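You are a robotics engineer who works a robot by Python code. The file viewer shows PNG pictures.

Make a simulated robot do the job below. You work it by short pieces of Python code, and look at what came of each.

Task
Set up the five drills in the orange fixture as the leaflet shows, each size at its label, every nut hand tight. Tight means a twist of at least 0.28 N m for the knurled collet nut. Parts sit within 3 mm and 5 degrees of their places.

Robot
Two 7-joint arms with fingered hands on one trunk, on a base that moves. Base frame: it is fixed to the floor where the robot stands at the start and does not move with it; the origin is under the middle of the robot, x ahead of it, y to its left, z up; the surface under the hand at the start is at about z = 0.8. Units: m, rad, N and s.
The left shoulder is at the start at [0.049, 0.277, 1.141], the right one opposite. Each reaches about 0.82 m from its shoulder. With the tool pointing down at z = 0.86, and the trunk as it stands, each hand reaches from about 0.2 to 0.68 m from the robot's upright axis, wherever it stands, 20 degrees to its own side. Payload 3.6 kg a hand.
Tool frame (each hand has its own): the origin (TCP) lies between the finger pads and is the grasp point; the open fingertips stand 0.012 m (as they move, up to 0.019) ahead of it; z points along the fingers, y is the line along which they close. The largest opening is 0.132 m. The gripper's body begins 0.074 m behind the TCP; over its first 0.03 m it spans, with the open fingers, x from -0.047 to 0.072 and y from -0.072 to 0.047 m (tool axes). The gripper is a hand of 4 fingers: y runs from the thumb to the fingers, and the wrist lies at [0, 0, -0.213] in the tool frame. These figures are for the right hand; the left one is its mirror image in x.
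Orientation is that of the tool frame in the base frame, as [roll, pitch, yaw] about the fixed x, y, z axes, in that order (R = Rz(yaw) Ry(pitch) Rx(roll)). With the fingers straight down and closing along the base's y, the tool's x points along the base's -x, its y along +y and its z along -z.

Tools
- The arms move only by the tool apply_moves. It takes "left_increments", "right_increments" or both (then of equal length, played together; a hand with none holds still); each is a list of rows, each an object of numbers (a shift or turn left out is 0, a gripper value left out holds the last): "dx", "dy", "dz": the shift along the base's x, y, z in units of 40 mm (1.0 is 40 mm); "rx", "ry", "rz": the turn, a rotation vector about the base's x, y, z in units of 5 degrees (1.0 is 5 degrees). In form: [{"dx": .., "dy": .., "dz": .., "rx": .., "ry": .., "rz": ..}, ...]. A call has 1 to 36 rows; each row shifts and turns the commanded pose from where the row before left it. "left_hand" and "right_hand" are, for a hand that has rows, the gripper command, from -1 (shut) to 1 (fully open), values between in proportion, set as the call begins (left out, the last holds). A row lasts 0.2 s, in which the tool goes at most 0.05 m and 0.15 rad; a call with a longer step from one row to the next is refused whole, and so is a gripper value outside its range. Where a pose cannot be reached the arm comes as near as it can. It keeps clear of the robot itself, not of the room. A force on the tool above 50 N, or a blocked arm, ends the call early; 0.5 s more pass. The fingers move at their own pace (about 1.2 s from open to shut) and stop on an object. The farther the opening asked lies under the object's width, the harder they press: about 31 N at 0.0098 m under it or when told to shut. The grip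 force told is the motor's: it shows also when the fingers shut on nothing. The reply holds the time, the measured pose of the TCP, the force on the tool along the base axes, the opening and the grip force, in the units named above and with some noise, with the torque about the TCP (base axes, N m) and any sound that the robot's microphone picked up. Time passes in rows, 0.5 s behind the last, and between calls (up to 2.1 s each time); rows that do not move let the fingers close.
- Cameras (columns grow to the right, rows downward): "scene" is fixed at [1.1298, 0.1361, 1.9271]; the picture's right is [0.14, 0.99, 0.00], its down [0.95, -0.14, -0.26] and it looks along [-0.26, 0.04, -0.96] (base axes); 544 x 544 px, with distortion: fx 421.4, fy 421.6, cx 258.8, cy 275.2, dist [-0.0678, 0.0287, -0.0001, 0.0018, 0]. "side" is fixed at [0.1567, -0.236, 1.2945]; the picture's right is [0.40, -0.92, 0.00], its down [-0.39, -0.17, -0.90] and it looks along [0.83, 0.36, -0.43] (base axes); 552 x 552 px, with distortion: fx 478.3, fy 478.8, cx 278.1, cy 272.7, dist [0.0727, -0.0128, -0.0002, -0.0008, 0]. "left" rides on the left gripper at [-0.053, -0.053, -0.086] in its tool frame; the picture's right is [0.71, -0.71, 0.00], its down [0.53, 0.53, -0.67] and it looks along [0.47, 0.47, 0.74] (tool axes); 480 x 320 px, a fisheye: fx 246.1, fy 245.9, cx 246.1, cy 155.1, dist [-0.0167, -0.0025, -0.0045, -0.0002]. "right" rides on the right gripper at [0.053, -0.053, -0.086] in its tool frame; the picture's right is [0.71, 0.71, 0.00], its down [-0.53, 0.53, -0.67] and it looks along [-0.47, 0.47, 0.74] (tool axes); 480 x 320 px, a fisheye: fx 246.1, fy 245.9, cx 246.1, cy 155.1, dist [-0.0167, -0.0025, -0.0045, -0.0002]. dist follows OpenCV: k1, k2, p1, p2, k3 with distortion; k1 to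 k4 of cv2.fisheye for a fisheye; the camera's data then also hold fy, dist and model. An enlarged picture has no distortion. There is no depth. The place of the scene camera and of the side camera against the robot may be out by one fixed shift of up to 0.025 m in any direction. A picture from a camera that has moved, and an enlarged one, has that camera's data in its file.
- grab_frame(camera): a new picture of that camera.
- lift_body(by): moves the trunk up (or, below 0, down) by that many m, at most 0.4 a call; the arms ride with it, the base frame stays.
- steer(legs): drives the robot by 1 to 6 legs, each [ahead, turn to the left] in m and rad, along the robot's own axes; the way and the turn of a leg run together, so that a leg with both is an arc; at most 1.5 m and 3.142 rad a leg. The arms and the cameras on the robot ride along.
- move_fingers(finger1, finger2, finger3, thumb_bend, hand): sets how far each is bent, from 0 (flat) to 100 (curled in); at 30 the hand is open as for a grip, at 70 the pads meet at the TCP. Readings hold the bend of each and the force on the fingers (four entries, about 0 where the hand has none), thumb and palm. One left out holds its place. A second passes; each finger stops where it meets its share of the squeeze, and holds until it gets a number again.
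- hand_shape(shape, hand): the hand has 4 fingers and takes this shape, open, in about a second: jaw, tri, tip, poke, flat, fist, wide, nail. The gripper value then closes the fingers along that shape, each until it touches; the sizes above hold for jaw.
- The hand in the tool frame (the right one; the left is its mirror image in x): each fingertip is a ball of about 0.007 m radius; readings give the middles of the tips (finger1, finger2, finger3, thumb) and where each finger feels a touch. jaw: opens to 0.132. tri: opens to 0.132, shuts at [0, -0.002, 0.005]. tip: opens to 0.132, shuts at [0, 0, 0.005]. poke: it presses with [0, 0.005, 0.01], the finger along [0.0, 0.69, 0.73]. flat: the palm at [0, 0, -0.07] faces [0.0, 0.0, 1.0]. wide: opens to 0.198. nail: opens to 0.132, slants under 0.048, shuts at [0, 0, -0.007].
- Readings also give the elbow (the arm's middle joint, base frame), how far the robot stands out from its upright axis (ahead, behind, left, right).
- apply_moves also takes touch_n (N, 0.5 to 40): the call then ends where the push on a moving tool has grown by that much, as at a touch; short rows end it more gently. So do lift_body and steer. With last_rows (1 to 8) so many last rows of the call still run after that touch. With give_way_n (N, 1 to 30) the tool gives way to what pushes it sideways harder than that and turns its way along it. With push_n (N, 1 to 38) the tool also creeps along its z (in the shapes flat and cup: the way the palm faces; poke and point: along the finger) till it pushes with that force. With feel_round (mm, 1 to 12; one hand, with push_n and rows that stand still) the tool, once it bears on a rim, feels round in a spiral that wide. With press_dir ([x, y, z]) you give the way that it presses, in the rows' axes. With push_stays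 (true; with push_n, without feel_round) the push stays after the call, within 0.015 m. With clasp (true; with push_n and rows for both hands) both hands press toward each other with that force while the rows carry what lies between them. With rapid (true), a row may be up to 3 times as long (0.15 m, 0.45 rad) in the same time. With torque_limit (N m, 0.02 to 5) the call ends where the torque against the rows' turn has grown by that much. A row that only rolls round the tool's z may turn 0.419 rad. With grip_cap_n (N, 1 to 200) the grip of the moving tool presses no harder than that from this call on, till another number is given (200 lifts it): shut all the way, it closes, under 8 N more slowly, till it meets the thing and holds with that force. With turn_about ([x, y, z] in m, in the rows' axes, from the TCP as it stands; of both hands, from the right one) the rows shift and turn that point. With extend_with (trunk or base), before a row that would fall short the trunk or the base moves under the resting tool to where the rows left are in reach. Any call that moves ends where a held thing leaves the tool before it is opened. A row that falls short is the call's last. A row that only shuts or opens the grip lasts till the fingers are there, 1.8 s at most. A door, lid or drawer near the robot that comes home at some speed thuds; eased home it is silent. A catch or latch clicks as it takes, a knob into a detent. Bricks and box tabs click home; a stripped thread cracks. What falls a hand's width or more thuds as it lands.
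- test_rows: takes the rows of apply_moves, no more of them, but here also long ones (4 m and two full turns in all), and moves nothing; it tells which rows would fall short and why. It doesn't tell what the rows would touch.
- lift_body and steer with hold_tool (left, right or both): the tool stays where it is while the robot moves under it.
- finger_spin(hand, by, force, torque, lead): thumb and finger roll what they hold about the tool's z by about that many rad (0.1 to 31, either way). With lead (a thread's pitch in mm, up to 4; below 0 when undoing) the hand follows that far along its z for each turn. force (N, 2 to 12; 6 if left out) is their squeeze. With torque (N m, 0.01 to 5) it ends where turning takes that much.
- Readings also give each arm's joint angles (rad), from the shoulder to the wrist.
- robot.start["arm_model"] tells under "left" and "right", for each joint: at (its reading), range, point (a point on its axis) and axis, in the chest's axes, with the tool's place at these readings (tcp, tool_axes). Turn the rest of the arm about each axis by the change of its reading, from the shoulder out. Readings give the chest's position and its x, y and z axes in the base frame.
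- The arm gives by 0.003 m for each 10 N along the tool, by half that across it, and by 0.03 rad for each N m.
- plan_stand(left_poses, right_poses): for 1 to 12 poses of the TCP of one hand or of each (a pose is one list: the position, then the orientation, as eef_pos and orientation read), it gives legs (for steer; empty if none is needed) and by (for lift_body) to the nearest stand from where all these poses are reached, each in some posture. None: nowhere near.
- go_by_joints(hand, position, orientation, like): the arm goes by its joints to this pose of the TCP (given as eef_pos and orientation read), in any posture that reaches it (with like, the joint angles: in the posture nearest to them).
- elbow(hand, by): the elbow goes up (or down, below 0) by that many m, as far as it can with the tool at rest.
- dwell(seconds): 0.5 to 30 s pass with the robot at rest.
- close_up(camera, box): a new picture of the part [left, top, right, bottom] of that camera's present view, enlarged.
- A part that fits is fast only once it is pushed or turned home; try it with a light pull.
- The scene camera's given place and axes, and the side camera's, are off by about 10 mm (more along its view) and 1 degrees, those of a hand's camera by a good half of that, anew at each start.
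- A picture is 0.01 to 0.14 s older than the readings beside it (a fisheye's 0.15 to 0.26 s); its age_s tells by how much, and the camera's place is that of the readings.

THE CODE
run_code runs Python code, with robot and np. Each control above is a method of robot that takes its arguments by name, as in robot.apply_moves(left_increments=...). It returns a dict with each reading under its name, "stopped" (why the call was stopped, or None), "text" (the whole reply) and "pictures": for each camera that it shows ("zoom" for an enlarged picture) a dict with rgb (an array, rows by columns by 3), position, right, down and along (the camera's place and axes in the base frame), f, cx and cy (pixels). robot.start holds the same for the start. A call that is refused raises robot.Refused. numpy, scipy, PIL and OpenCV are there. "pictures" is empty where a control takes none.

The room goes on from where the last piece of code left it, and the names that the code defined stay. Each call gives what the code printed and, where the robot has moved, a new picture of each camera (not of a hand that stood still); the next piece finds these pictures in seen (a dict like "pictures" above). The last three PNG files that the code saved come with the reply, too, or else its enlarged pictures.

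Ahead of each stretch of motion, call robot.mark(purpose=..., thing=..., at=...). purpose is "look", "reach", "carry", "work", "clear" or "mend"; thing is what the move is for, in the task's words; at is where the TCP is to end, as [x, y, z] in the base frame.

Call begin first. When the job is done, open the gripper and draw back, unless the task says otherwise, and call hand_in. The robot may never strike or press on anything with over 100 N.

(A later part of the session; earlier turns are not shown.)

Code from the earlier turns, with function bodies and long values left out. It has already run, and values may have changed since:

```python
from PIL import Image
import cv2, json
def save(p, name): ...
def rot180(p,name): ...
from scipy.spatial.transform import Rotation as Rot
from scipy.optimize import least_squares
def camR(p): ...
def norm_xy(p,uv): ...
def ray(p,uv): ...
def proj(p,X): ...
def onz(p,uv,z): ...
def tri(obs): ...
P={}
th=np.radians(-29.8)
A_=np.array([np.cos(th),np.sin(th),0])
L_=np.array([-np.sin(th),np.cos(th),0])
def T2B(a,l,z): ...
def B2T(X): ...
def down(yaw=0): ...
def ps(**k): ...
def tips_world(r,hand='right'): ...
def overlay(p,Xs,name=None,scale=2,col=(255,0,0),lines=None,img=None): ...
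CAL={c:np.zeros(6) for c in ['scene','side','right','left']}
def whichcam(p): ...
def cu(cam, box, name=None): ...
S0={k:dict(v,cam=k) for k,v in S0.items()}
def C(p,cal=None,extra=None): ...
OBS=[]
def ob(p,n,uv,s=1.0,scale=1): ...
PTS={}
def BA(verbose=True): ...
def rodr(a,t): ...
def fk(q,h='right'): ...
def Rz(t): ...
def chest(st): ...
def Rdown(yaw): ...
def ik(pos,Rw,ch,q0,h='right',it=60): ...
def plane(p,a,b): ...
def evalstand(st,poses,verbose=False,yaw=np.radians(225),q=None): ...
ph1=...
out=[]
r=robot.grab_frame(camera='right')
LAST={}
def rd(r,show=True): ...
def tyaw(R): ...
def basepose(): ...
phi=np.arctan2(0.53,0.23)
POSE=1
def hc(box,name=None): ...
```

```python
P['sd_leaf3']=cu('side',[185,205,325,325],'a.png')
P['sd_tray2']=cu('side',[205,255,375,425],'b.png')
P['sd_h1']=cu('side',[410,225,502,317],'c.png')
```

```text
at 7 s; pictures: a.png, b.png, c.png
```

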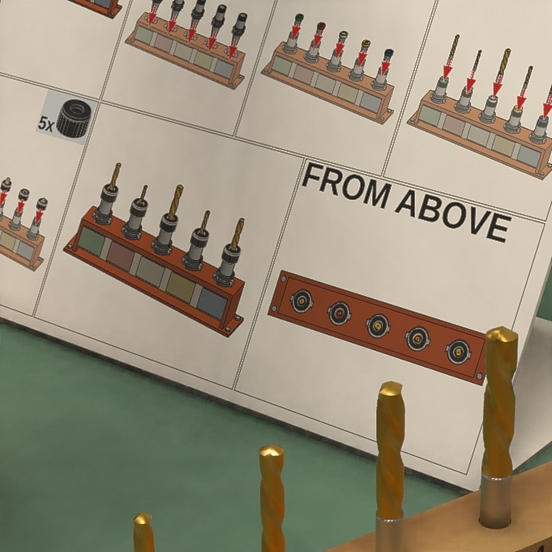

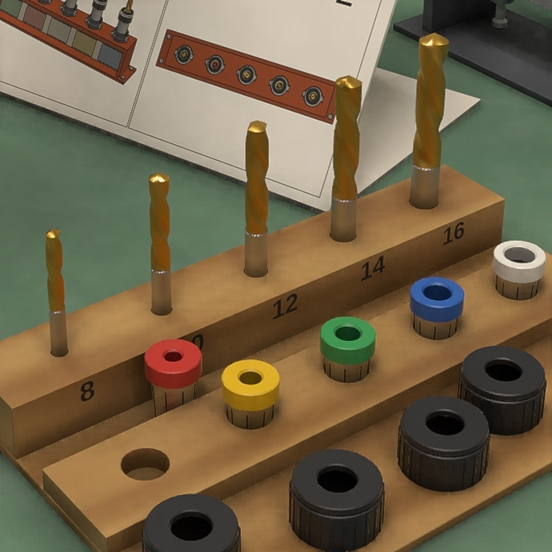

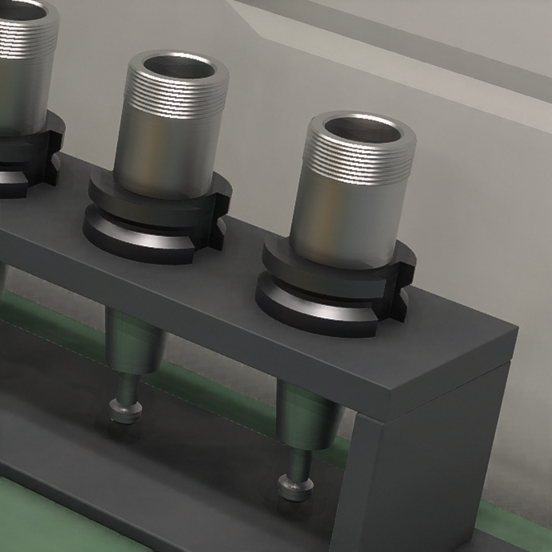

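```python
from scipy.ndimage import map_coordinates, gaussian_filter
def edge_ellipse(p,c,ab,ang=0,w=4,sign=0,arc=None,chan=None,n=90):
    """refine an ellipse from edge points along rays; sign>0: brighter outside"""
    im=p['rgb'].astype(float); g=im.mean(2) if chan is None else im@np.array(chan,float); g=gaussian_filter(g,0.8)
    c=np.array(c,float);a,b=ab;ang=np.radians(ang)
    for it in range(3):
        pts=[]
        for t in np.linspace(0,2*np.pi,n,endpoint=False):
            e=np.array([a*np.cos(t),b*np.sin(t)]);e=np.array([[np.cos(ang),-np.sin(ang)],[np.sin(ang),np.cos(ang)]])@e
            r0=np.linalg.norm(e);u=e/r0
            if arc and not arc(np.degrees(np.arctan2(u[1],u[0]))%360): continue
            rs=r0+np.arange(-w,w+.01,0.25);xy=c+rs[:,None]*u
            v=np.gradient(map_coordinates(g,[xy[:,1],xy[:,0]],order=3,mode='nearest'))
            v=np.abs(v) if sign==0 else v*sign
            k=v.argmax()
            if 0<k<len(v)-1: pts.append(xy[k])
        pts=np.array(pts)
        def f(x):
            d=pts-x[:2];ca,sa=np.cos(x[4]),np.sin(x[4]);X=d[:,0]*ca+d[:,1]*sa;Y=-d[:,0]*sa+d[:,1]*ca
            return (np.hypot(X/x[2],Y/x[3])-1)*np.hypot(X,Y)
        s=least_squares(f,[*c,a,b+1e-3,ang],loss='cauchy',f_scale=0.4);c=s.x[:2];a,b,ang=s.x[2:];w=max(2,w*0.6)
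    good=np.abs(f(s.x))<1.0
    return c,(a,b,np.degrees(ang)),pts[good]
def crop(p,box,name,scale=4,pts=None,grid=20):
    l,t,r,b=box;im=cv2.resize(p['rgb'][t:b,l:r],None,fx=scale,fy=scale,interpolation=cv2.INTER_CUBIC).copy()
    for x in range((l//grid+1)*grid,r,grid): X=int((x-l+.5)*scale);cv2.line(im,(X,0),(X,8),(255,255,0),1);cv2.putText(im,str(x),(X-12,20),0,0.4,(255,255,0),1)
    for y in range((t//grid+1)*grid,b,grid): Y=int((y-t+.5)*scale);cv2.line(im,(0,Y),(8,Y),(255,255,0),1);cv2.putText(im,str(y),(10,Y+4),0,0.4,(255,255,0),1)
    if pts is not None:
        for u in pts: cv2.circle(im,(int(((u[0]-l+.5)*scale-.5)*16),int(((u[1]-t+.5)*scale-.5)*16)),20,(0,255,255),-1,cv2.LINE_AA,4)
    Image.fromarray(im).save(name)
OBS[:]=[o for o in OBS if not(isinstance(o[1],str) and o[1] in('h1','h3','h4') or (isinstance(o[1],str) and o[1] in ('T1','T2','T3','T4','T5') and o[0] is P['sc_fix']))]
allp=[]
for n,c in [('T5',(100,187)),('T4',(189,219)),('T3',(280,253)),('T2',(371,286)),('T1',(464,320))]:
    cc,e,pts=edge_ellipse(P['sc_fix'],c,(17,16.5),0,3,1,chan=(1,0,-1));print(n,cc,np.round(e,1));ob(P['sc_fix'],n,cc,0.7);allp+=list(pts)
crop(P['sc_fix'],(40,130,530,390),'a.png',3,allp)
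allp=[]
for n,c,ab in [('T3',(320,65),(32,39)),('T2',(251.5,236),(28,29)),('T1',(199,367),(25,23))]:
    cc,e,pts=edge_ellipse(P['rh_fix1'],c,ab,10,3,1,chan=(1,0,-1));print(n,cc,np.round(e,1));ob(P['rh_fix1'],n,cc,1);allp+=list(pts)
allp=[]
for n,c,c2,ab in [('h1',(69,167),(452,221),(21,8)),('h2',(150,199),(350,188),(20,7)),('h3',(232,232),(258,157),(19,7)),('h4',(317,265),(174,128),(18,6)),('h5',(402,298),(97,101),(17,6))]:
    cc,e,pts=edge_ellipse(P['sc_rack'],c,(15,16),0,3,1);print(n,cc,np.round(e,1));ob(P['sc_rack'],n,cc,0.7)
    cc,e,pts=edge_ellipse(P['sd_rack2'],c2,ab,3,2.5,1);print(n,cc,np.round(e,1));ob(P['sd_rack2'],n,cc,0.7);allp+=list(pts)
crop(P['sd_rack2'],(60,80,500,260),'b.png',3,allp)
for n,a,b in [('k3m',(258,245),(341,17)),('k3p',(304,261),(300,117)),('k2m',(351,278),(266,203)),('k2p',(398,295),(237,278)),('k1m',(443,313),(210,344)),('k1p',(492,328),(188,402)),('c3',(520,302),(226,438)),('c4',(504,374),(129,406))]:
    ob(P['sc_fix'],n,a,1.5);ob(P['rh_fix1'],n,b,1.5)
BA()
```

```text
T5 [ 99.5716 187.6979] [16.5 16.   8.2]
T4 [188.4712 220.0515] [16.9 16.1 26.8]
T3 [278.9163 252.88  ] [17.1 16.2 34.1]
T2 [370.6365 286.2287] [17.5 16.2 36.8]
T1 [463.8129 320.1067] [ 16.3  17.8 129.1]
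T3 [319.5762  65.0941] [32.3 38.6 11.2]
T2 [251.3034 236.1707] [28.1 29.1  6.9]
T1 [198.8288 367.5943] [24.7 22.5 12.3]
h1 [ 68.5621 166.2951] [14.5 16.6 29.5]
h1 [452.2871 221.2058] [21.3  9.5  5.7]
h2 [149.9787 198.6442] [14.8 16.6 26.7]
h2 [349.8751 188.1311] [19.8  6.2  6.7]
h3 [232.6815 231.5433] [15.2 16.8 22.5]
h3 [257.585  156.3937] [18.5  5.6  5.5]
h4 [316.5233 264.5597] [15.3 16.6 11.4]
h4 [173.7312 127.6742] [17.4  5.1  4.1]
h5 [401.2239 298.1565] [15.6 16.6  5.7]
h5 [ 97.3225 101.5357] [16.5  4.7  3.4]
rms 0.384256815836893 {'scene': array([-0.0259, -0.0003,  0.0178,  0.0068,  0.0035, -0.0007]), 'side': array([ 0.0115,  0.0029, -0.0036, -0.0105, -0.004 ,  0.0001]), 'right': array([-0.005 , -0.0003,  0.0101, -0.0057,  0.0048, -0.0075]), 'left': array([0., 0., 0., 0., 0., 0.])}
  worst scene None [0.4282 0.1441 1.0874] [ 1.6761 -0.2812]
  worst side None [ 0.4524 -0.1     1.1364] [ 1.685  -0.0505]
  worst scene None [ 0.4524 -0.1     1.1364] [-1.6116  0.3881]
  worst scene None c2 [ 1.0433 -0.8611]
  worst right None nut1 [0.6336 0.8969]
  worst scene None [0.4281 0.2894 1.0876] [-0.9714  0.4904]
T1 [0.9669 0.6238 0.8842] T [0.529  1.0218 0.8842] sd mm [1.9 1.9 3.3]
T2 [0.9225 0.5454 0.8847] T [0.5295 0.9318 0.8847] sd mm [1.8 1.6 3.1]
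T3 [0.8782 0.4675 0.8842] T [0.5298 0.8421 0.8842] sd mm [1.8 1.5 2.7]
T4 [0.8337 0.3888 0.8848] T [0.5303 0.7517 0.8848] sd mm [1.8 1.4 2.5]
T5 [0.7894 0.3105 0.8853] T [0.5307 0.6618 0.8853] sd mm [1.7 1.3 2.3]
TL [1.1498 0.405  1.0629] T [0.7965 0.9229 1.0629] sd mm [2.3 2.4 3.9]
blue [ 0.8086 -0.0708  0.8384] T [0.7368 0.3404 0.8384] sd mm [2.1 1.4 2.2]
bolt1 [0.7356 0.2773 0.8084] T [0.5005 0.6062 0.8084] sd mm [2.1 1.6 2.4]
bolt2 [0.7877 0.2475 0.809 ] T [0.5605 0.6063 0.809 ] sd mm [2.2 1.6 2.4]
c1 [0.7367 0.2896 0.8838] T [0.4953 0.6174 0.8838] sd mm [1.9 1.5 2.2]
c2 [0.799  0.2533 0.8834] T [0.5675 0.6169 0.8834] sd mm [2.1 1.7 2.3]
c3 [0.9574 0.6816 0.8821] T [0.492  1.0673 0.8821] sd mm [2.1 4.4 7. ]
c4 [1.021  0.6504 0.8768] T [0.5627 1.0718 0.8768] sd mm [2.2 3.4 5.7]
corner [ 0.5692 -0.0498  0.8057] T [0.5187 0.2397 0.8057] sd mm [1.9 1.3 1.8]
d10 [0.7404 0.053  0.9143] T [0.6161 0.4139 0.9143] sd mm [1.7 1.2 1.8]
d12 [0.7925 0.0237 0.9235] T [0.676  0.4144 0.9235] sd mm [1.8 1.3 2. ]
d8 [0.6891 0.0828 0.9046] T [0.5568 0.4143 0.9046] sd mm [1.7 1.2 1.7]
h1 [ 1.0688 -0.2386  0.9433] T [1.046  0.3241 0.9433] sd mm [2.2 1.7 3.3]
h2 [ 1.1013 -0.179   0.9422] T [1.0446 0.392  0.9422] sd mm [2.2 1.8 3.4]
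h3 [ 1.134  -0.1192  0.9422] T [1.0433 0.4601 0.9422] sd mm [2.1 1.8 3.5]
h4 [ 1.1665 -0.0593  0.9423] T [1.0417 0.5282 0.9423] sd mm [2.1 1.8 3.7]
h5 [1.199  0.0004 0.9423] T [1.0403 0.5962 0.9423] sd mm [2.1 1.9 3.8]
hole [0.6521 0.0177 0.8174] T [0.557  0.3395 0.8174] sd mm [1.9 1.3 1.8]
k1m [0.9571 0.6084 0.8829] T [0.5282 1.0036 0.8829] sd mm [2.  3.6 7. ]
k1p [0.9782 0.6468 0.8864] T [0.5274 1.0474 0.8864] sd mm [2.1 3.7 6.4]
k2m [0.9121 0.5284 0.8857] T [0.5289 0.9118 0.8857] sd mm [1.9 2.9 7.8]
k2p [0.9342 0.5692 0.883 ] T [0.5278 0.9582 0.883 ] sd mm [2.  3.3 7.6]
k3m [0.8668 0.4495 0.883 ] T [0.5288 0.8209 0.883 ] sd mm [2.1 1.9 6.9]
k3p [0.8899 0.4886 0.8861] T [0.5294 0.8662 0.8861] sd mm [2.  2.3 7.5]
nut1 [ 0.6123 -0.0248  0.8298] T [0.5437 0.2828 0.8298] sd mm [1.8 1.2 1.7]
nut2 [ 0.6648 -0.0704  0.8294] T [0.6119 0.2693 0.8294] sd mm [1.9 1.3 1.8]
nut3 [ 0.7214 -0.1025  0.8284] T [0.677  0.2696 0.8284] sd mm [2.  1.3 2. ]
nut4 [ 0.7714 -0.1168  0.8277] T [0.7275 0.282  0.8277] sd mm [2.1 1.4 2.1]
nut5 [ 0.8388 -0.1662  0.8278] T [0.8105 0.2726 0.8278] sd mm [2.3 1.6 2.5]
red [0.704  0.0286 0.8384] T [0.5967 0.3747 0.8384] sd mm [1.9 1.3 1.9]
white [ 0.8608 -0.1007  0.8368] T [0.797  0.3404 0.8368] sd mm [2.2 1.5 2.4]
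yel [ 0.704  -0.0123  0.8388] T [0.617  0.3392 0.8388] sd mm [1.9 1.3 1.9]
at 7 s; pictures: a.png, b.png
```

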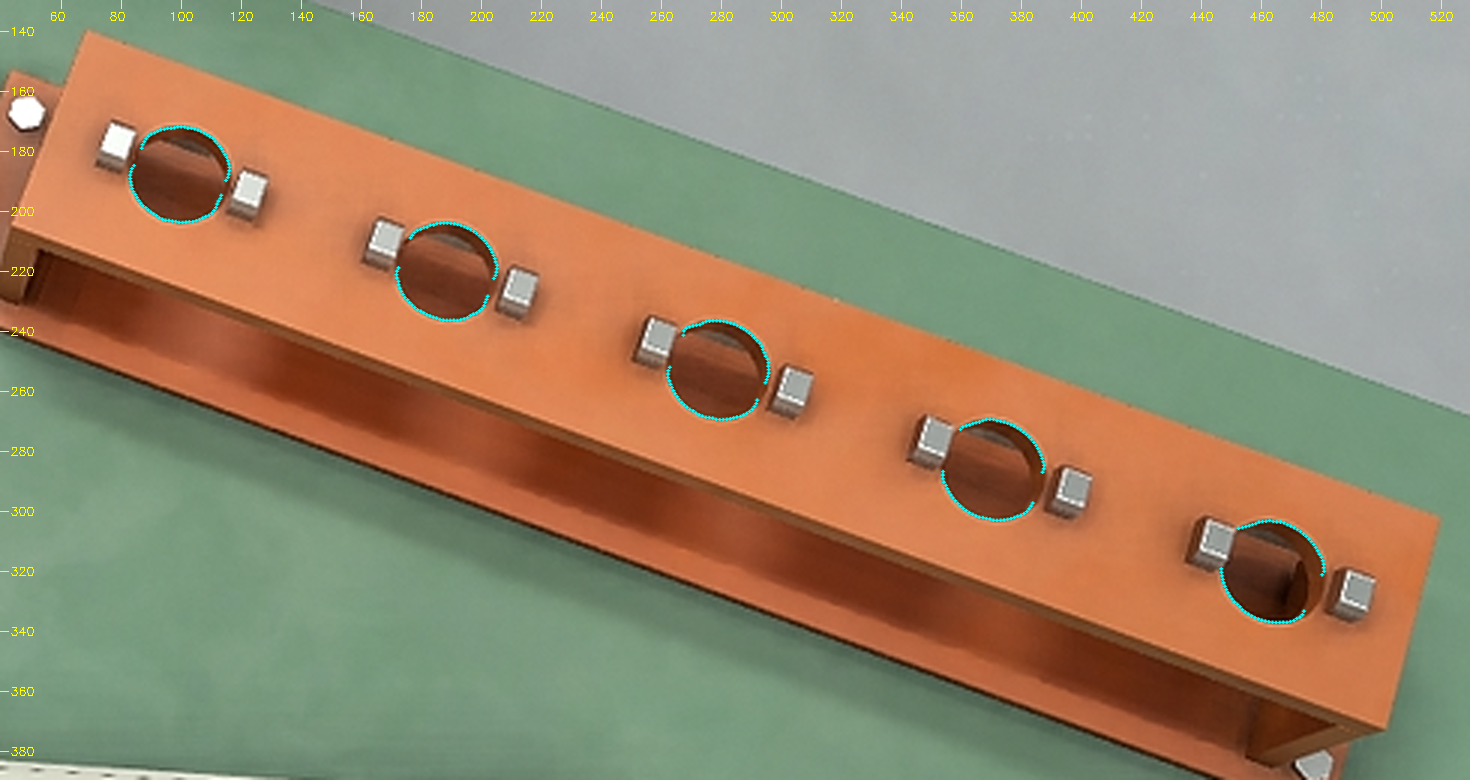

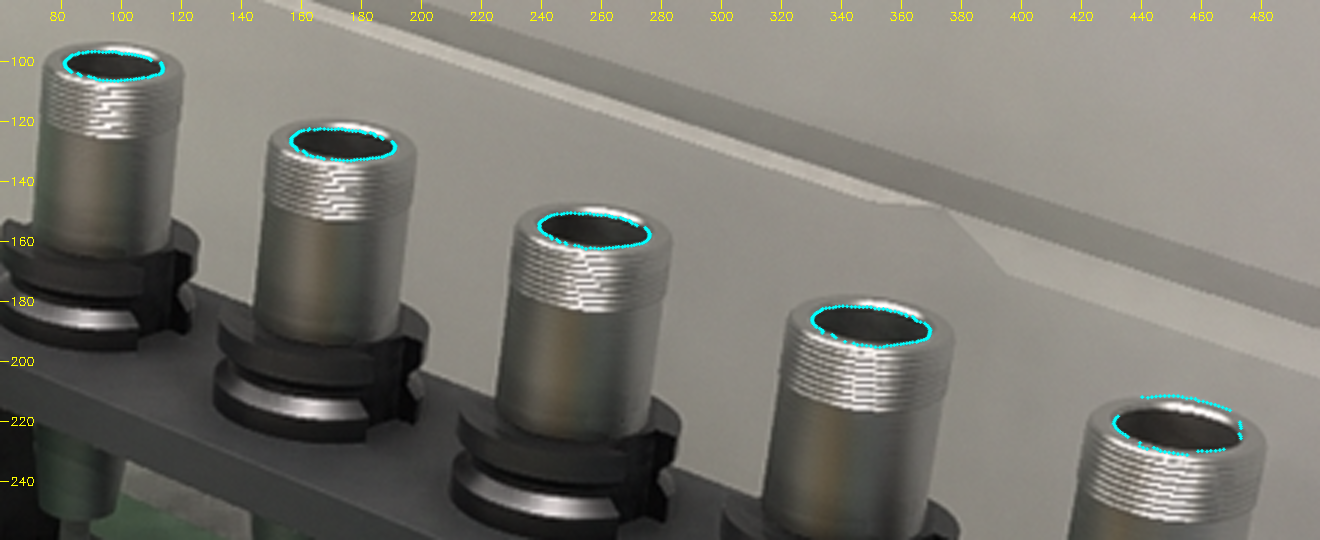

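```python
OBS[:]=[o for o in OBS if not(isinstance(o[1],str) and o[1]=='h1' and o[0] is P['sd_rack2'])]
ob(P['sd_rack2'],'h1',(452,223.3),0.7);BA(False)
def zon(p,uv,X):
    o,d=ray(C(p),uv);t=((X[:2]-o[:2])@d[:2])/(d[:2]@d[:2]);Y=o+t*d;return round(Y[2],4),round(float(np.linalg.norm(Y[:2]-X[:2])),4)
for n,uv in [('top',(361,127)),('top edge',(416,135)),('flange top edge L',(262,247)),('flange bot edge L',(255,294)),('body edge',(292,235)),('stud',(295,498)),('taper end',(305,440))]: print(n,zon(P['sd_h1'],uv,PTS['h1']))
for n,uv in [('d16tip',(433,35)),('d16 base',(423,202))]: print(n,zon(P['sd_tray2'],uv,T2B(0.797,0.414,0.9)))
def circle(c,r,z,n=60): return np.array([[c[0]+r*np.cos(t),c[1]+r*np.sin(t),z] for t in np.linspace(0,2*np.pi,n,endpoint=False)])
def topview(p,c,z,half=0.035,px=500):
    """picture resampled on the plane z: right = +l, down = +a (as the scene camera sees it)"""
    g=np.linspace(-half,half,px);Lg,Ag=np.meshgrid(g,g)
    X=np.array([c[0],c[1],z])+Ag.reshape(-1,1)*A_+Lg.reshape(-1,1)*L_
    uv=proj(C(p),X).reshape(px,px,2).astype(np.float32)
    im=cv2.remap(p['rgb'],uv[...,0],uv[...,1],cv2.INTER_CUBIC)
    cv2.line(im,(0,px//2),(px,px//2),(255,0,0),1);cv2.line(im,(px//2,0),(px//2,px),(255,0,0),1);return im
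P['sc_r1']=cu('scene',[85,355,176,446]);P['sc_r2']=cu('scene',[160,380,251,471])
ims=[topview(P['sc_r1' if i<4 else 'sc_r2'],PTS['h%d'%i],0.902,0.03,400) for i in range(1,6)]
ims=[np.clip(i.astype(float)*1.8,0,255).astype(np.uint8) for i in ims]
save(np.vstack([np.hstack(ims[:3]),np.hstack(ims[3:]+[ims[0]*0])]),'a.png')

def cur():
    return np.array(LAST['right_eef_pos']),Rot.from_euler('xyz',LAST['right_orientation']).as_matrix()
def mkrows(ps,Rs):
    rows=[]
    for i in range(1,len(ps)):
        d=(ps[i]-ps[i-1])/0.04;w=Rot.from_matrix(Rs[i]@Rs[i-1].T).as_rotvec()/np.radians(5)
        rows.append(dict(dx=float(d[0]),dy=float(d[1]),dz=float(d[2]),rx=float(w[0]),ry=float(w[1]),rz=float(w[2])))
    return rows
def path(way,yaw=None,R1=None,step=0.04,rot=0.13,blend=0.04,start=None,yawspan=(0,1),ease=True,n=None):
    """way: points in table axes (a,l,z); corners are rounded; yaw in degrees (unwrapped from the present one)"""
    p0,R0=start or cur();W=[p0]+[T2B(*w) for w in way];pts=[W[0]]
    for i in range(1,len(W)-1):
        u=W[i-1]-W[i];v=W[i+1]-W[i];b=blend[i-1] if hasattr(blend,'__len__') else blend
        bu=min(b,np.linalg.norm(u)*(0.5 if i>1 else 1));bv=min(b,np.linalg.norm(v)*(0.5 if i<len(W)-2 else 1))
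        s=W[i]+u/np.linalg.norm(u)*bu;e=W[i]+v/np.linalg.norm(v)*bv
        for t in np.linspace(0,1,12): pts.append((1-t)**2*s+2*t*(1-t)*W[i]+t*t*e)
    pts.append(W[-1]);pts=np.array(pts);s=np.r_[0,np.cumsum(np.linalg.norm(np.diff(pts,axis=0),axis=1)+1e-9)]
    y0=tyaw(R0);dy=0 if yaw is None else np.radians(yaw-y0)
    Rend=R1 if R1 is not None else Rdown(np.radians(y0)+dy)
    corr=Rot.from_matrix(Rend@(Rz(dy)@R0).T).as_rotvec()
    N=n or max(1,int(np.ceil(max(s[-1]/step,(abs(dy)+np.linalg.norm(corr))/rot/(yawspan[1]-yawspan[0])))))
    wts=np.ones(N)
    if ease and N>=3 and n is None: wts=np.r_[0.5,np.ones(N-1),0.6,0.3]
    f=np.r_[0,np.cumsum(wts)]/wts.sum()
    ps=np.array([np.interp(f*s[-1],s,pts[:,k]) for k in range(3)]).T
    g=np.clip((f-yawspan[0])/(yawspan[1]-yawspan[0]),0,1)
    Rs=[Rot.from_rotvec(corr*x).as_matrix()@Rz(dy*x)@R0 for x in g]
    return mkrows(ps,Rs)
def test(rows):
    try: print(len(rows),'rows:',robot.test_rows(right_increments=rows)['text'])
    except robot.Refused as e: print('refused',e)
def grip(o): return float(np.clip(2*o/0.132-1,-1,1))
def go(rows,show=True,**k):
    global POSE
    POSE+=1
    return rd(robot.apply_moves(right_increments=rows,**k),show)
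h5=B2T(PTS['h5']);print(h5)
rows=path([(0.80,0.72,1.22),(0.99,0.60,1.15),(h5[0],h5[1],1.06),(h5[0],h5[1],0.99)],yaw=225,yawspan=(0,0.9),rot=0.145,blend=0.06);test(rows)
test(rows+path([(h5[0],h5[1],0.92)],start=(T2B(h5[0],h5[1],0.99),Rdown(np.radians(225)))))
```

```text
top (np.float64(0.9432), 0.0005)
top edge (np.float64(0.9433), 0.0156)
flange top edge L (np.float64(0.8978), 0.0233)
flange bot edge L (np.float64(0.881), 0.023)
body edge (np.float64(0.9034), 0.015)
stud (np.float64(0.8094), 0.0003)
taper end (np.float64(0.8315), 0.0001)
d16tip (np.float64(0.9388), 0.001)
d16 base (np.float64(0.8339), 0.0012)
[1.0403 0.5961 0.9424]
24 rows: every row is in reach
right fingertips at the last pose, as now bent (base frame): [[1.269, 0.019, 0.985], [1.218, -0.069, 0.985], [1.13, -0.018, 0.985], [1.18, 0.071, 0.985]]
26 rows: every row is in reach
right fingertips at the last pose, as now bent (base frame): [[1.269, 0.019, 0.915], [1.218, -0.069, 0.915], [1.13, -0.018, 0.915], [1.18, 0.071, 0.915]]
at 7 s; pictures: scene, side, a.png
```

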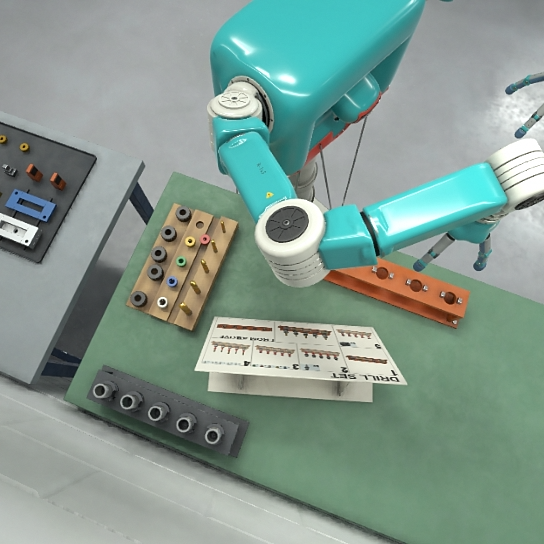

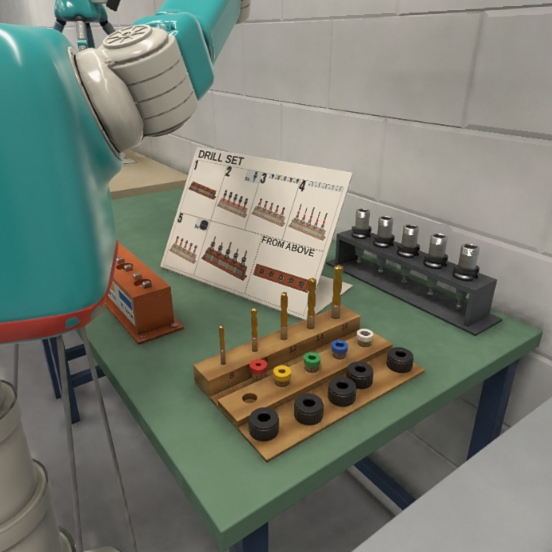

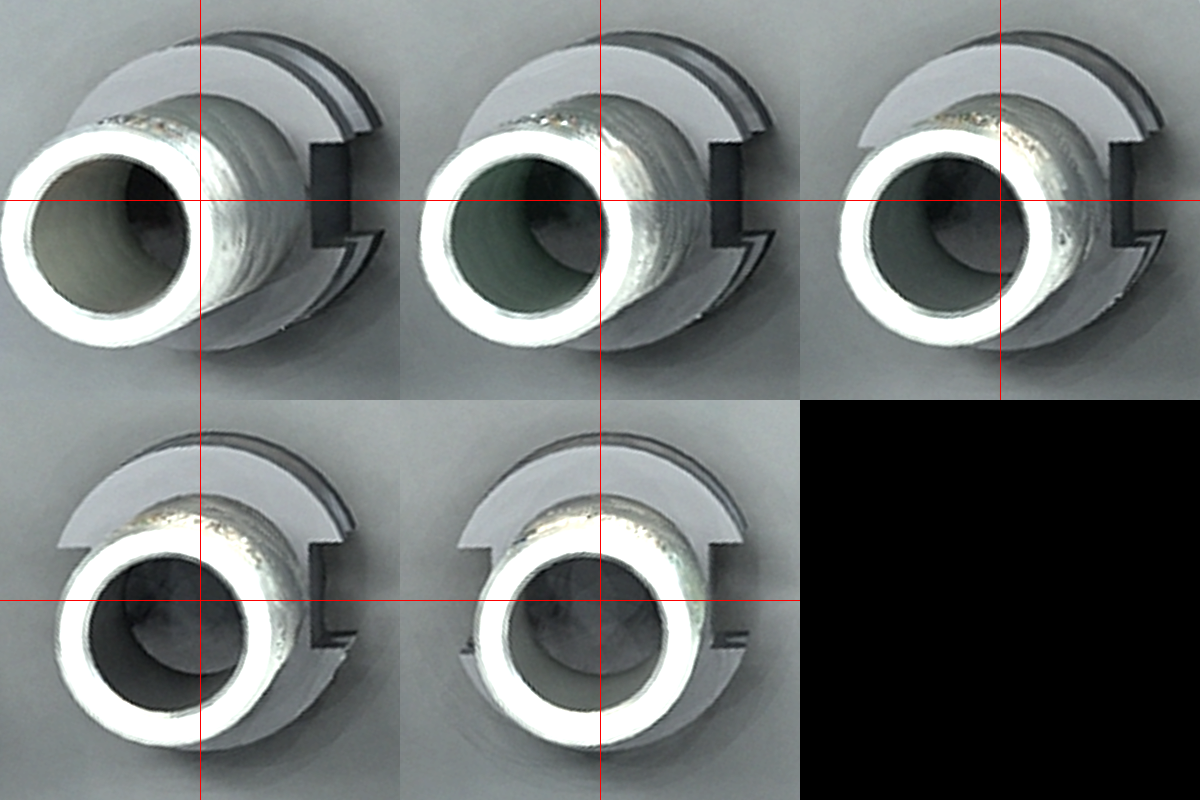

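```python
robot.mark(purpose='reach',thing='tool holder',at=list(T2B(h5[0],h5[1],0.925)))
go(rows,right_hand=grip(0.062));print(LAST['right_fingertips'],LAST['right_joint angles'],B2T(LAST['right_elbow']))
P['rh_r2']=hc([150,0,350,200],'a.png')
P['sd_r2']=cu('side',[315,130,415,230],'b.png')
```

```text
t 13.3 stop: None | T [1.0416 0.5967 0.991 ] yaw 224.9 tilt [ 0.003 -0.004] F [1.  0.6 0.3] Tq [-0.01 -0.02  0.  ] open 0.0617 grip 0.0
[[0.0384, -0.0002, 0.0052], [0.0001, 0.0378, 0.0046], [-0.0375, 0.0009, 0.0045], [0.0, -0.038, 0.004]] [1.04, 1.545, -1.351, 0.908, -1.236, 1.353, -1.625] [0.8077 0.428  1.258 ]
at 13 s; pictures: scene, right, side, a.png, b.png
```

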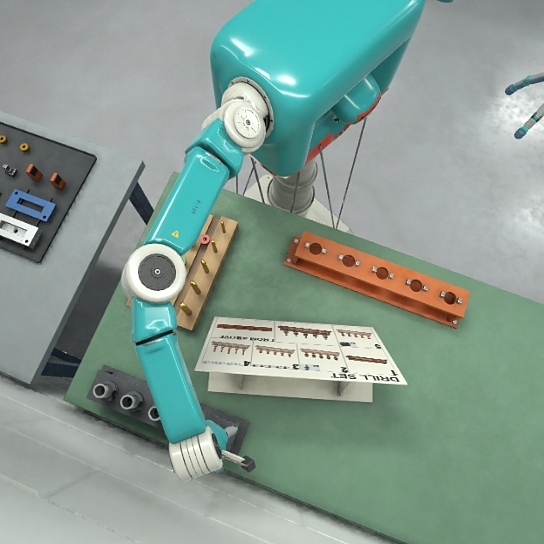

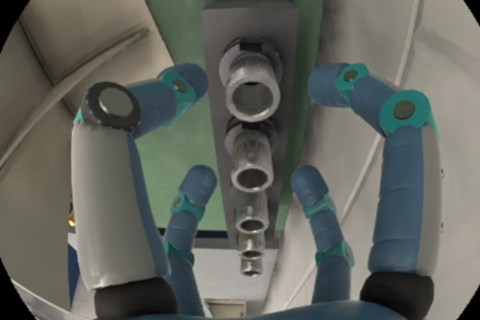

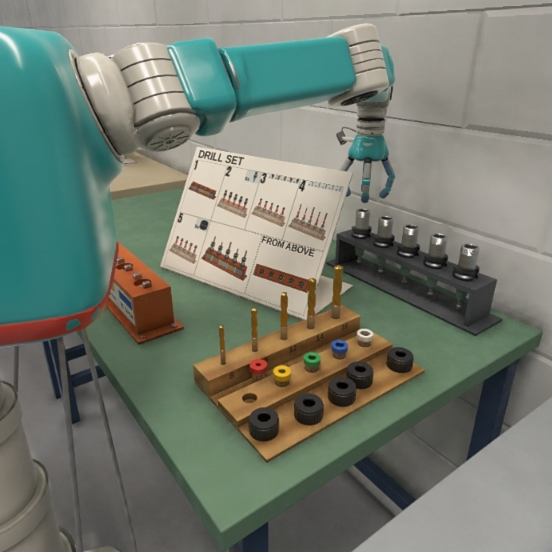

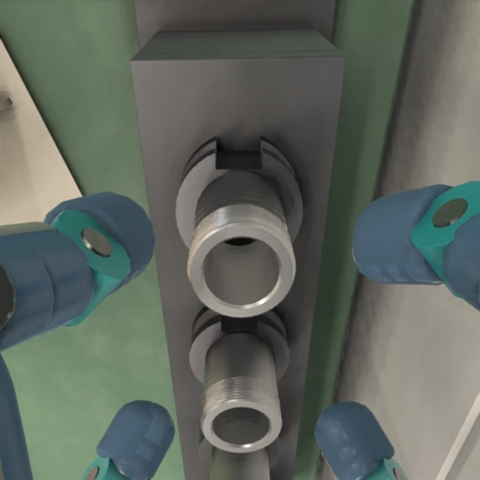

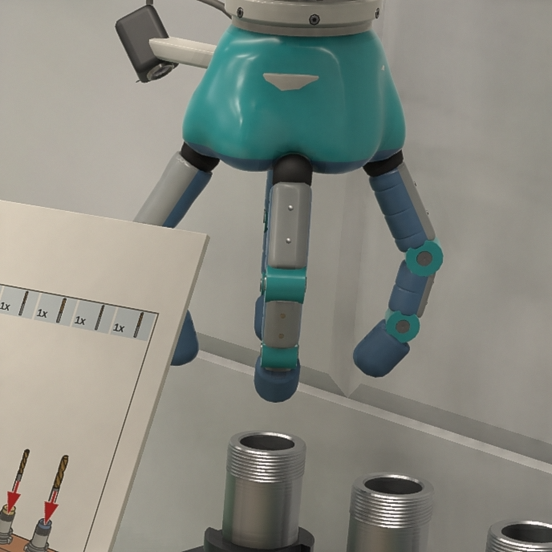

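```python
P['rh_r2b']=hc([195,150,305,290],'a.png')
allp=[]
for n,c,ab in [('h5',(241,272),(39,33)),('h4',(241,426),(28,19))]:
    cc,e,pts=edge_ellipse(P['rh_r2'],c,ab,0,3,1);print(n,cc,np.round(e,1),proj(C(P['rh_r2']),PTS[n]));allp+=list(pts)
crop(P['rh_r2'],(160,200,330,470),'b.png',3,allp)
t2=tips_world(LAST)
overlay(C(P['sd_r2']),t2,'c.png');print(proj(C(P['rh_r2']),t2),proj(C(P['rh_r2b']),[PTS['h%d'%i] for i in range(1,6)]))
```

```text
h5 [240.7945 270.3205] [38.  34.4 -2.5] [[235.401  263.3604]]
h4 [240.555  425.3199] [28.8 18.9 -1.3] [[236.9695 419.4955]]
[[390.3809 241.7323]
 [341.9749 433.9386]
 [143.7522 434.8626]
 [104.3833 245.3636]] [[ 241.5045  394.4654]
 [ 240.9074  323.7332]
 [ 240.2681  224.4321]
 [ 238.4737   75.9778]
 [ 235.9991 -170.3613]]
at 13 s; pictures: a.png, b.png, c.png
```

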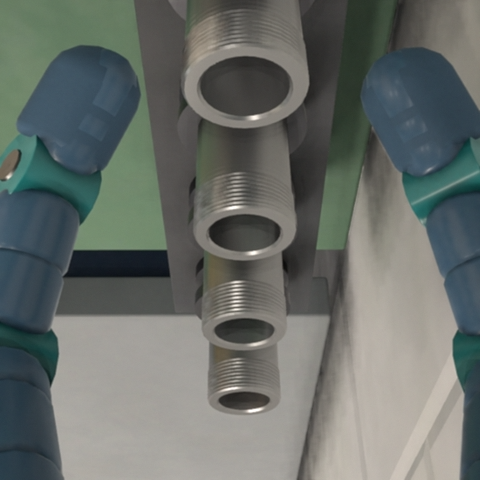

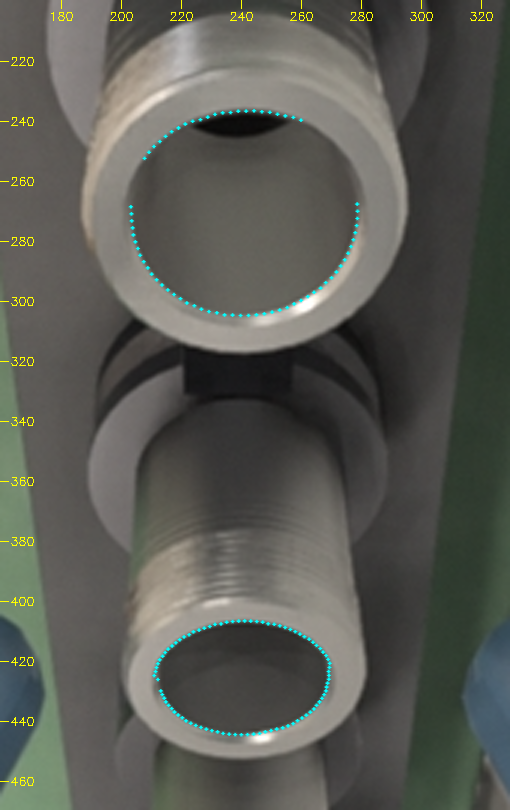

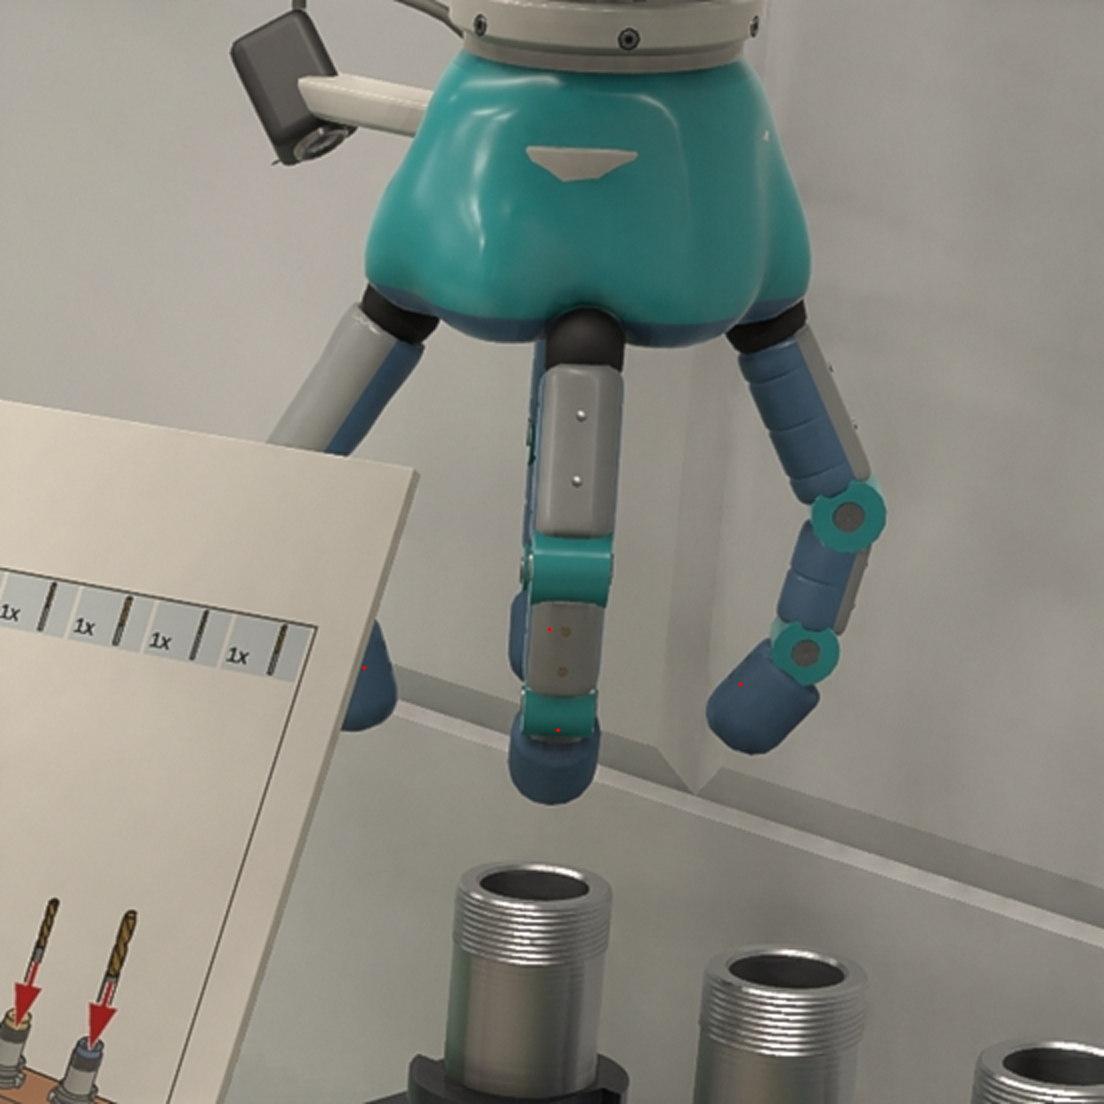

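```python
def circ(p,X,r,w=0.003,sign=0,chan=None,arc=None,n=90,fixr=False,uv=None):
    """fit a level circle near X with radius about r; returns pixel of its true centre, centre, radius, edge pixels"""
    q=C(p);im=p['rgb'].astype(float);g=im.mean(2) if chan is None else im@np.array(chan,float);g=gaussian_filter(g,0.8)
    X=np.array(X,float) if uv is None else onz(q,uv,X[2]);c=X[:2].copy();z=X[2];H,W=g.shape
    for it in range(3):
        pts=[];px=[]
        for t in np.linspace(0,2*np.pi,n,endpoint=False):
            if arc and not arc(np.degrees(t-th)%360): continue
            rs=r+np.linspace(-w,w,61);Q=np.c_[c[0]+rs*np.cos(t),c[1]+rs*np.sin(t),np.full(61,z)];xy=proj(q,Q)
            if xy.min()<1 or xy[:,0].max()>W-2 or xy[:,1].max()>H-2: continue
            v=np.gradient(map_coordinates(g,[xy[:,1],xy[:,0]],order=1));v=gaussian_filter(v,1.5);v=np.abs(v) if sign==0 else v*sign
            k=v.argmax()
            if 0<k<60: pts.append(Q[k,:2]);px.append(xy[k])
        pts=np.array(pts);px=np.array(px)
        f=lambda x:(np.linalg.norm(pts-x[:2],axis=1)-(r if fixr else x[2]))*1000
        s=least_squares(f,[*c,r],loss='cauchy',f_scale=0.15,x_scale=0.001);c=s.x[:2];r=r if fixr else s.x[2];w=max(0.0008,w*0.5)
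    good=np.abs(f(s.x))<0.35;X=np.array([*c,z])
    return proj(q,X)[0],X,r,px[good]
for p,n,uv in [('rh_r2','h5',(241,270)),('rh_r2','h4',(240.5,425)),('rh_r2b','h3',(245,232)),('rh_r2b','h2',(245,331)),('rh_r2b','h1',(244,400))]:
    u,X,r,px=circ(P[p],PTS[n],0.011,0.0025,1,uv=uv);print(n,u,B2T(X),r,len(px));ob(P[p],n,u,1.0)
for i,uv in [(2,(749,711)),(1,(553,760)),(3,(552,640))][:2]: pass
print(proj(C(P['sd_r2']),t2)*2)
pr=proj(C(P['sd_r2']),t2)*2
for uv in [(749,711),(553,760),(355,688)]: ob(P['sd_r2'],t2[np.argmin(np.linalg.norm(pr-uv,axis=1))],uv,3,2)
for i,uv in [(0,(397,238)),(3,(108,237))]: ob(P['rh_r2'],t2[i],uv,5)
for i,uv in [(1,(410,94)),(2,(92,92))]: ob(P['rh_r2b'],t2[i],uv,6)
def BAshow(names):
    BA(False);print({k:v.round(4) for k,v in CAL.items() if k!='left'})
    for n in names: print(n,B2T(PTS[n]))
BA()
```

```text
h5 [241.0081 272.1879] [1.042  0.5932 0.9424] 0.01150413448484397 78
h4 [240.7044 426.0866] [1.0433 0.5243 0.9424] 0.01133820911234611 77
h3 [244.1363 232.8842] [1.0446 0.4552 0.9423] 0.011206055100427641 82
h2 [243.8615 330.6517] [1.0459 0.3861 0.9423] 0.011051577374678817 65
h1 [243.2496 400.4058] [1.047  0.3172 0.9422] 0.010822725335092745 53
[[548.5535 628.3504]
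 [739.8225 683.3556]
 [557.2109 729.174 ]
 [363.4088 666.7607]]
rms 0.4407667344126529 {'scene': array([-0.0286, -0.0055,  0.0155,  0.0014,  0.0058, -0.0002]), 'side': array([ 0.0106,  0.0051, -0.0039, -0.0044, -0.0021, -0.0021]), 'right': array([-0.0053,  0.0001,  0.0092, -0.0084,  0.0032, -0.0109]), 'left': array([0., 0., 0., 0., 0., 0.])}
  worst side None [ 1.2103 -0.0363  0.9866] [-2.2425 -0.2932]
  worst side None [ 0.4524 -0.1     1.1364] [ 1.8651 -0.0191]
  worst scene None [0.4282 0.1441 1.0874] [ 1.7366 -0.394 ]
  worst scene None [ 0.4524 -0.1     1.1364] [-1.5605  0.4776]
  worst right None [ 0.4515 -0.2452  1.1358] [ 1.4846 -0.6133]
  worst scene None c2 [ 1.0725 -0.8825]
T1 [0.9684 0.6232 0.8878] T [0.5306 1.022  0.8878] sd mm [0.8 1.4 2.1]
T2 [0.9241 0.5449 0.888 ] T [0.5311 0.9321 0.888 ] sd mm [0.8 1.1 1.9]
T3 [0.88   0.4673 0.8871] T [0.5314 0.8428 0.8871] sd mm [0.8 1.  1.7]
T4 [0.8352 0.3884 0.8876] T [0.5318 0.7521 0.8876] sd mm [0.8 0.9 1.6]
T5 [0.7909 0.3101 0.8878] T [0.5322 0.6622 0.8878] sd mm [0.8 0.9 1.5]
TL [1.1501 0.4041 1.0678] T [0.7971 0.9222 1.0678] sd mm [1.7 1.7 2.1]
blue [ 0.81   -0.0709  0.8411] T [0.7381 0.3411 0.8411] sd mm [1.1 0.9 1.3]
bolt1 [0.7376 0.2771 0.8107] T [0.5024 0.607  0.8107] sd mm [1.3 1.4 1.7]
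bolt2 [0.7896 0.2472 0.8116] T [0.5623 0.6069 0.8116] sd mm [1.3 1.3 1.7]
c1 [0.7381 0.2893 0.886 ] T [0.4967 0.6179 0.886 ] sd mm [1.3 1.3 1.5]
c2 [0.8004 0.2529 0.8861] T [0.5689 0.6173 0.8861] sd mm [1.4 1.4 1.6]
c3 [0.9589 0.6822 0.8833] T [0.493  1.0685 0.8833] sd mm [1.1 4.3 6.7]
c4 [1.0225 0.6509 0.8784] T [0.5638 1.073  0.8784] sd mm [1.3 3.2 5.4]
corner [ 0.571  -0.0498  0.8068] T [0.5202 0.2406 0.8068] sd mm [1.  1.  1.6]
d10 [0.7415 0.0528 0.9165] T [0.6172 0.4143 0.9165] sd mm [1.  0.9 1.2]
d12 [0.7935 0.0235 0.9261] T [0.6769 0.4147 0.9261] sd mm [1.  0.9 1.2]
d8 [0.6903 0.0827 0.9064] T [0.5579 0.4148 0.9064] sd mm [1.  1.  1.2]
h1 [ 1.069  -0.239   0.9466] T [1.0464 0.3239 0.9466] sd mm [0.7 0.7 0.7]
h2 [ 1.1018 -0.1793  0.9468] T [1.0452 0.3919 0.9468] sd mm [0.7 0.7 0.7]
h3 [ 1.1345 -0.1196  0.947 ] T [1.0439 0.46   0.947 ] sd mm [0.6 0.6 0.7]
h4 [ 1.167  -0.0598  0.9474] T [1.0424 0.528  0.9474] sd mm [0.6 0.6 0.7]
h5 [ 1.1993 -0.0004  0.948 ] T [1.0409 0.5957 0.948 ] sd mm [0.5 0.6 0.8]
hole [0.6538 0.0177 0.8191] T [0.5585 0.3403 0.8191] sd mm [1.1 1.  1.4]
k1m [0.9586 0.6084 0.885 ] T [0.5295 1.0043 0.885 ] sd mm [1.1 3.5 6.8]
k1p [0.9797 0.6471 0.8881] T [0.5285 1.0485 0.8881] sd mm [1.1 3.6 6.1]
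k2m [0.9138 0.528  0.8888] T [0.5305 0.9123 0.8888] sd mm [1.  2.7 7.6]
k2p [0.9357 0.5689 0.8857] T [0.5292 0.9587 0.8857] sd mm [1.  3.2 7.4]
k3m [0.8686 0.4495 0.8854] T [0.5304 0.8217 0.8854] sd mm [1.3 1.5 6.6]
k3p [0.8916 0.4884 0.889 ] T [0.531  0.8669 0.889 ] sd mm [1.2 2.1 7.3]
nut1 [ 0.614  -0.0248  0.8311] T [0.5451 0.2836 0.8311] sd mm [1.  0.9 1.4]
nut2 [ 0.6664 -0.0705  0.8311] T [0.6133 0.27   0.8311] sd mm [1.1 0.9 1.4]
nut3 [ 0.723  -0.1026  0.8306] T [0.6784 0.2703 0.8306] sd mm [1.1 0.9 1.4]
nut4 [ 0.773  -0.1169  0.8301] T [0.7288 0.2827 0.8301] sd mm [1.1 0.9 1.3]
nut5 [ 0.8402 -0.1663  0.8307] T [0.8117 0.2732 0.8307] sd mm [1.2 1.  1.4]
red [0.7056 0.0285 0.8404] T [0.5981 0.3754 0.8404] sd mm [1.  0.9 1.3]
white [ 0.8622 -0.1008  0.8399] T [0.7983 0.341  0.8399] sd mm [1.1 0.9 1.3]
yel [ 0.7055 -0.0124  0.8408] T [0.6184 0.3399 0.8408] sd mm [1.1 0.9 1.3]
at 13 s; pictures: none, as the robot has not moved
```

```python
h5=B2T(PTS['h5'])
go(path([(h5[0],h5[1],0.928)],yaw=225,step=0.025))
robot.mark(purpose='reach',thing='tool holder',at=list(T2B(h5[0],h5[1],0.928)))
go([{}],right_hand=-1)
print(LAST['text'])
P['rh_g']=hc([150,20,350,220],'a.png')
P['sd_g']=cu('side',[320,170,412,262],'b.png')
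```

```text
t 14.7 stop: None | T [1.0398 0.5968 0.9269] yaw 224.8 tilt [-0.001  0.003] F [-0.1  0.   0. ] Tq [-0.01 -0.   -0.01] open 0.0617 grip 0.2
t 16.6 stop: None | T [1.04   0.5967 0.9265] yaw 224.8 tilt [-0.003  0.001] F [0.  0.7 0. ] Tq [-0.02 -0.03  0.01] open 0.0257 grip 21.6
time_s: 16.6
left_eef_pos: [0.6612, 0.764, 1.1907]
left_orientation: [3.14, -0.002, -2.495]
left_contact_force: [0.0, 0.0, 1.0]
left_mean force: [-0.12, -0.16, -0.03]
left_ft_torque: [-0.01, -0.01, 0.02]
left_opening: 0.1319
left_grip_force: 0.1
left_shape: jaw
left_bend: [30.0, 30.0, 30.0, 30.0]
left_finger forces: [0.0, 0.0, 0.0, 0.0, 0.0, 0.0]
left_fingertips: [[-0.0734, -0.0006, 0.0045], [0.0005, 0.0725, 0.0051], [0.0729, 0.0001, 0.0047], [0.0002, -0.0728, 0.0053]]
left_joint angles: [1.491, 0.976, -0.838, 1.77, -1.351, 1.976, -0.398]
left_elbow: [0.4198, 0.8688, 1.2881]
right_eef_pos: [1.199, 0.001, 0.9265]
right_orientation: [-3.139, 0.001, 0.262]
right_contact_force: [0.4, 0.6, 0.0]
right_mean force: [0.06, -0.01, 0.17]
right_ft_torque: [-0.03, -0.02, 0.01]
right_opening: 0.0257
right_grip_force: 21.6
right_shape: jaw
right_bend: [62.0, 62.0, 63.0, 62.0]
right_finger forces: [18.1, 18.2, 17.1, 0.0, 17.9, 0.0]
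right_fingertips: [[0.0202, -0.0002, 0.0052], [0.0008, 0.02, 0.0056], [-0.0176, -0.0002, 0.0053], [0.0005, -0.0182, 0.0059]]
right_touch: [[0.0151, 0.0006, 0.0051], [0.0002, 0.0155, 0.0054], [-0.0143, 0.0001, 0.0056], [-0.0001, -0.0144, 0.0048]]
right_joint angles: [0.923, 1.464, -1.351, 0.859, -1.197, 1.23, -1.651]
right_elbow: [0.9223, -0.0253, 1.2261]
right joints allow a turn about the tool's z of: [4.712, -1.222]
trunk travel left (down, up): [-0.499, 0.176]
robot x, y, heading: [0.447, 0.3333, 0.651]
stands out: [0.51, 0.259, 0.52, 0.77]
chest position: [0.4533, 0.3341, 1.2208]
chest axes: [[0.7972, 0.6035, -0.0116], [-0.6036, 0.7973, 0.0002], [0.0094, 0.0068, 0.9999]]
at 17 s; pictures: scene, right, side, a.png, b.png
```

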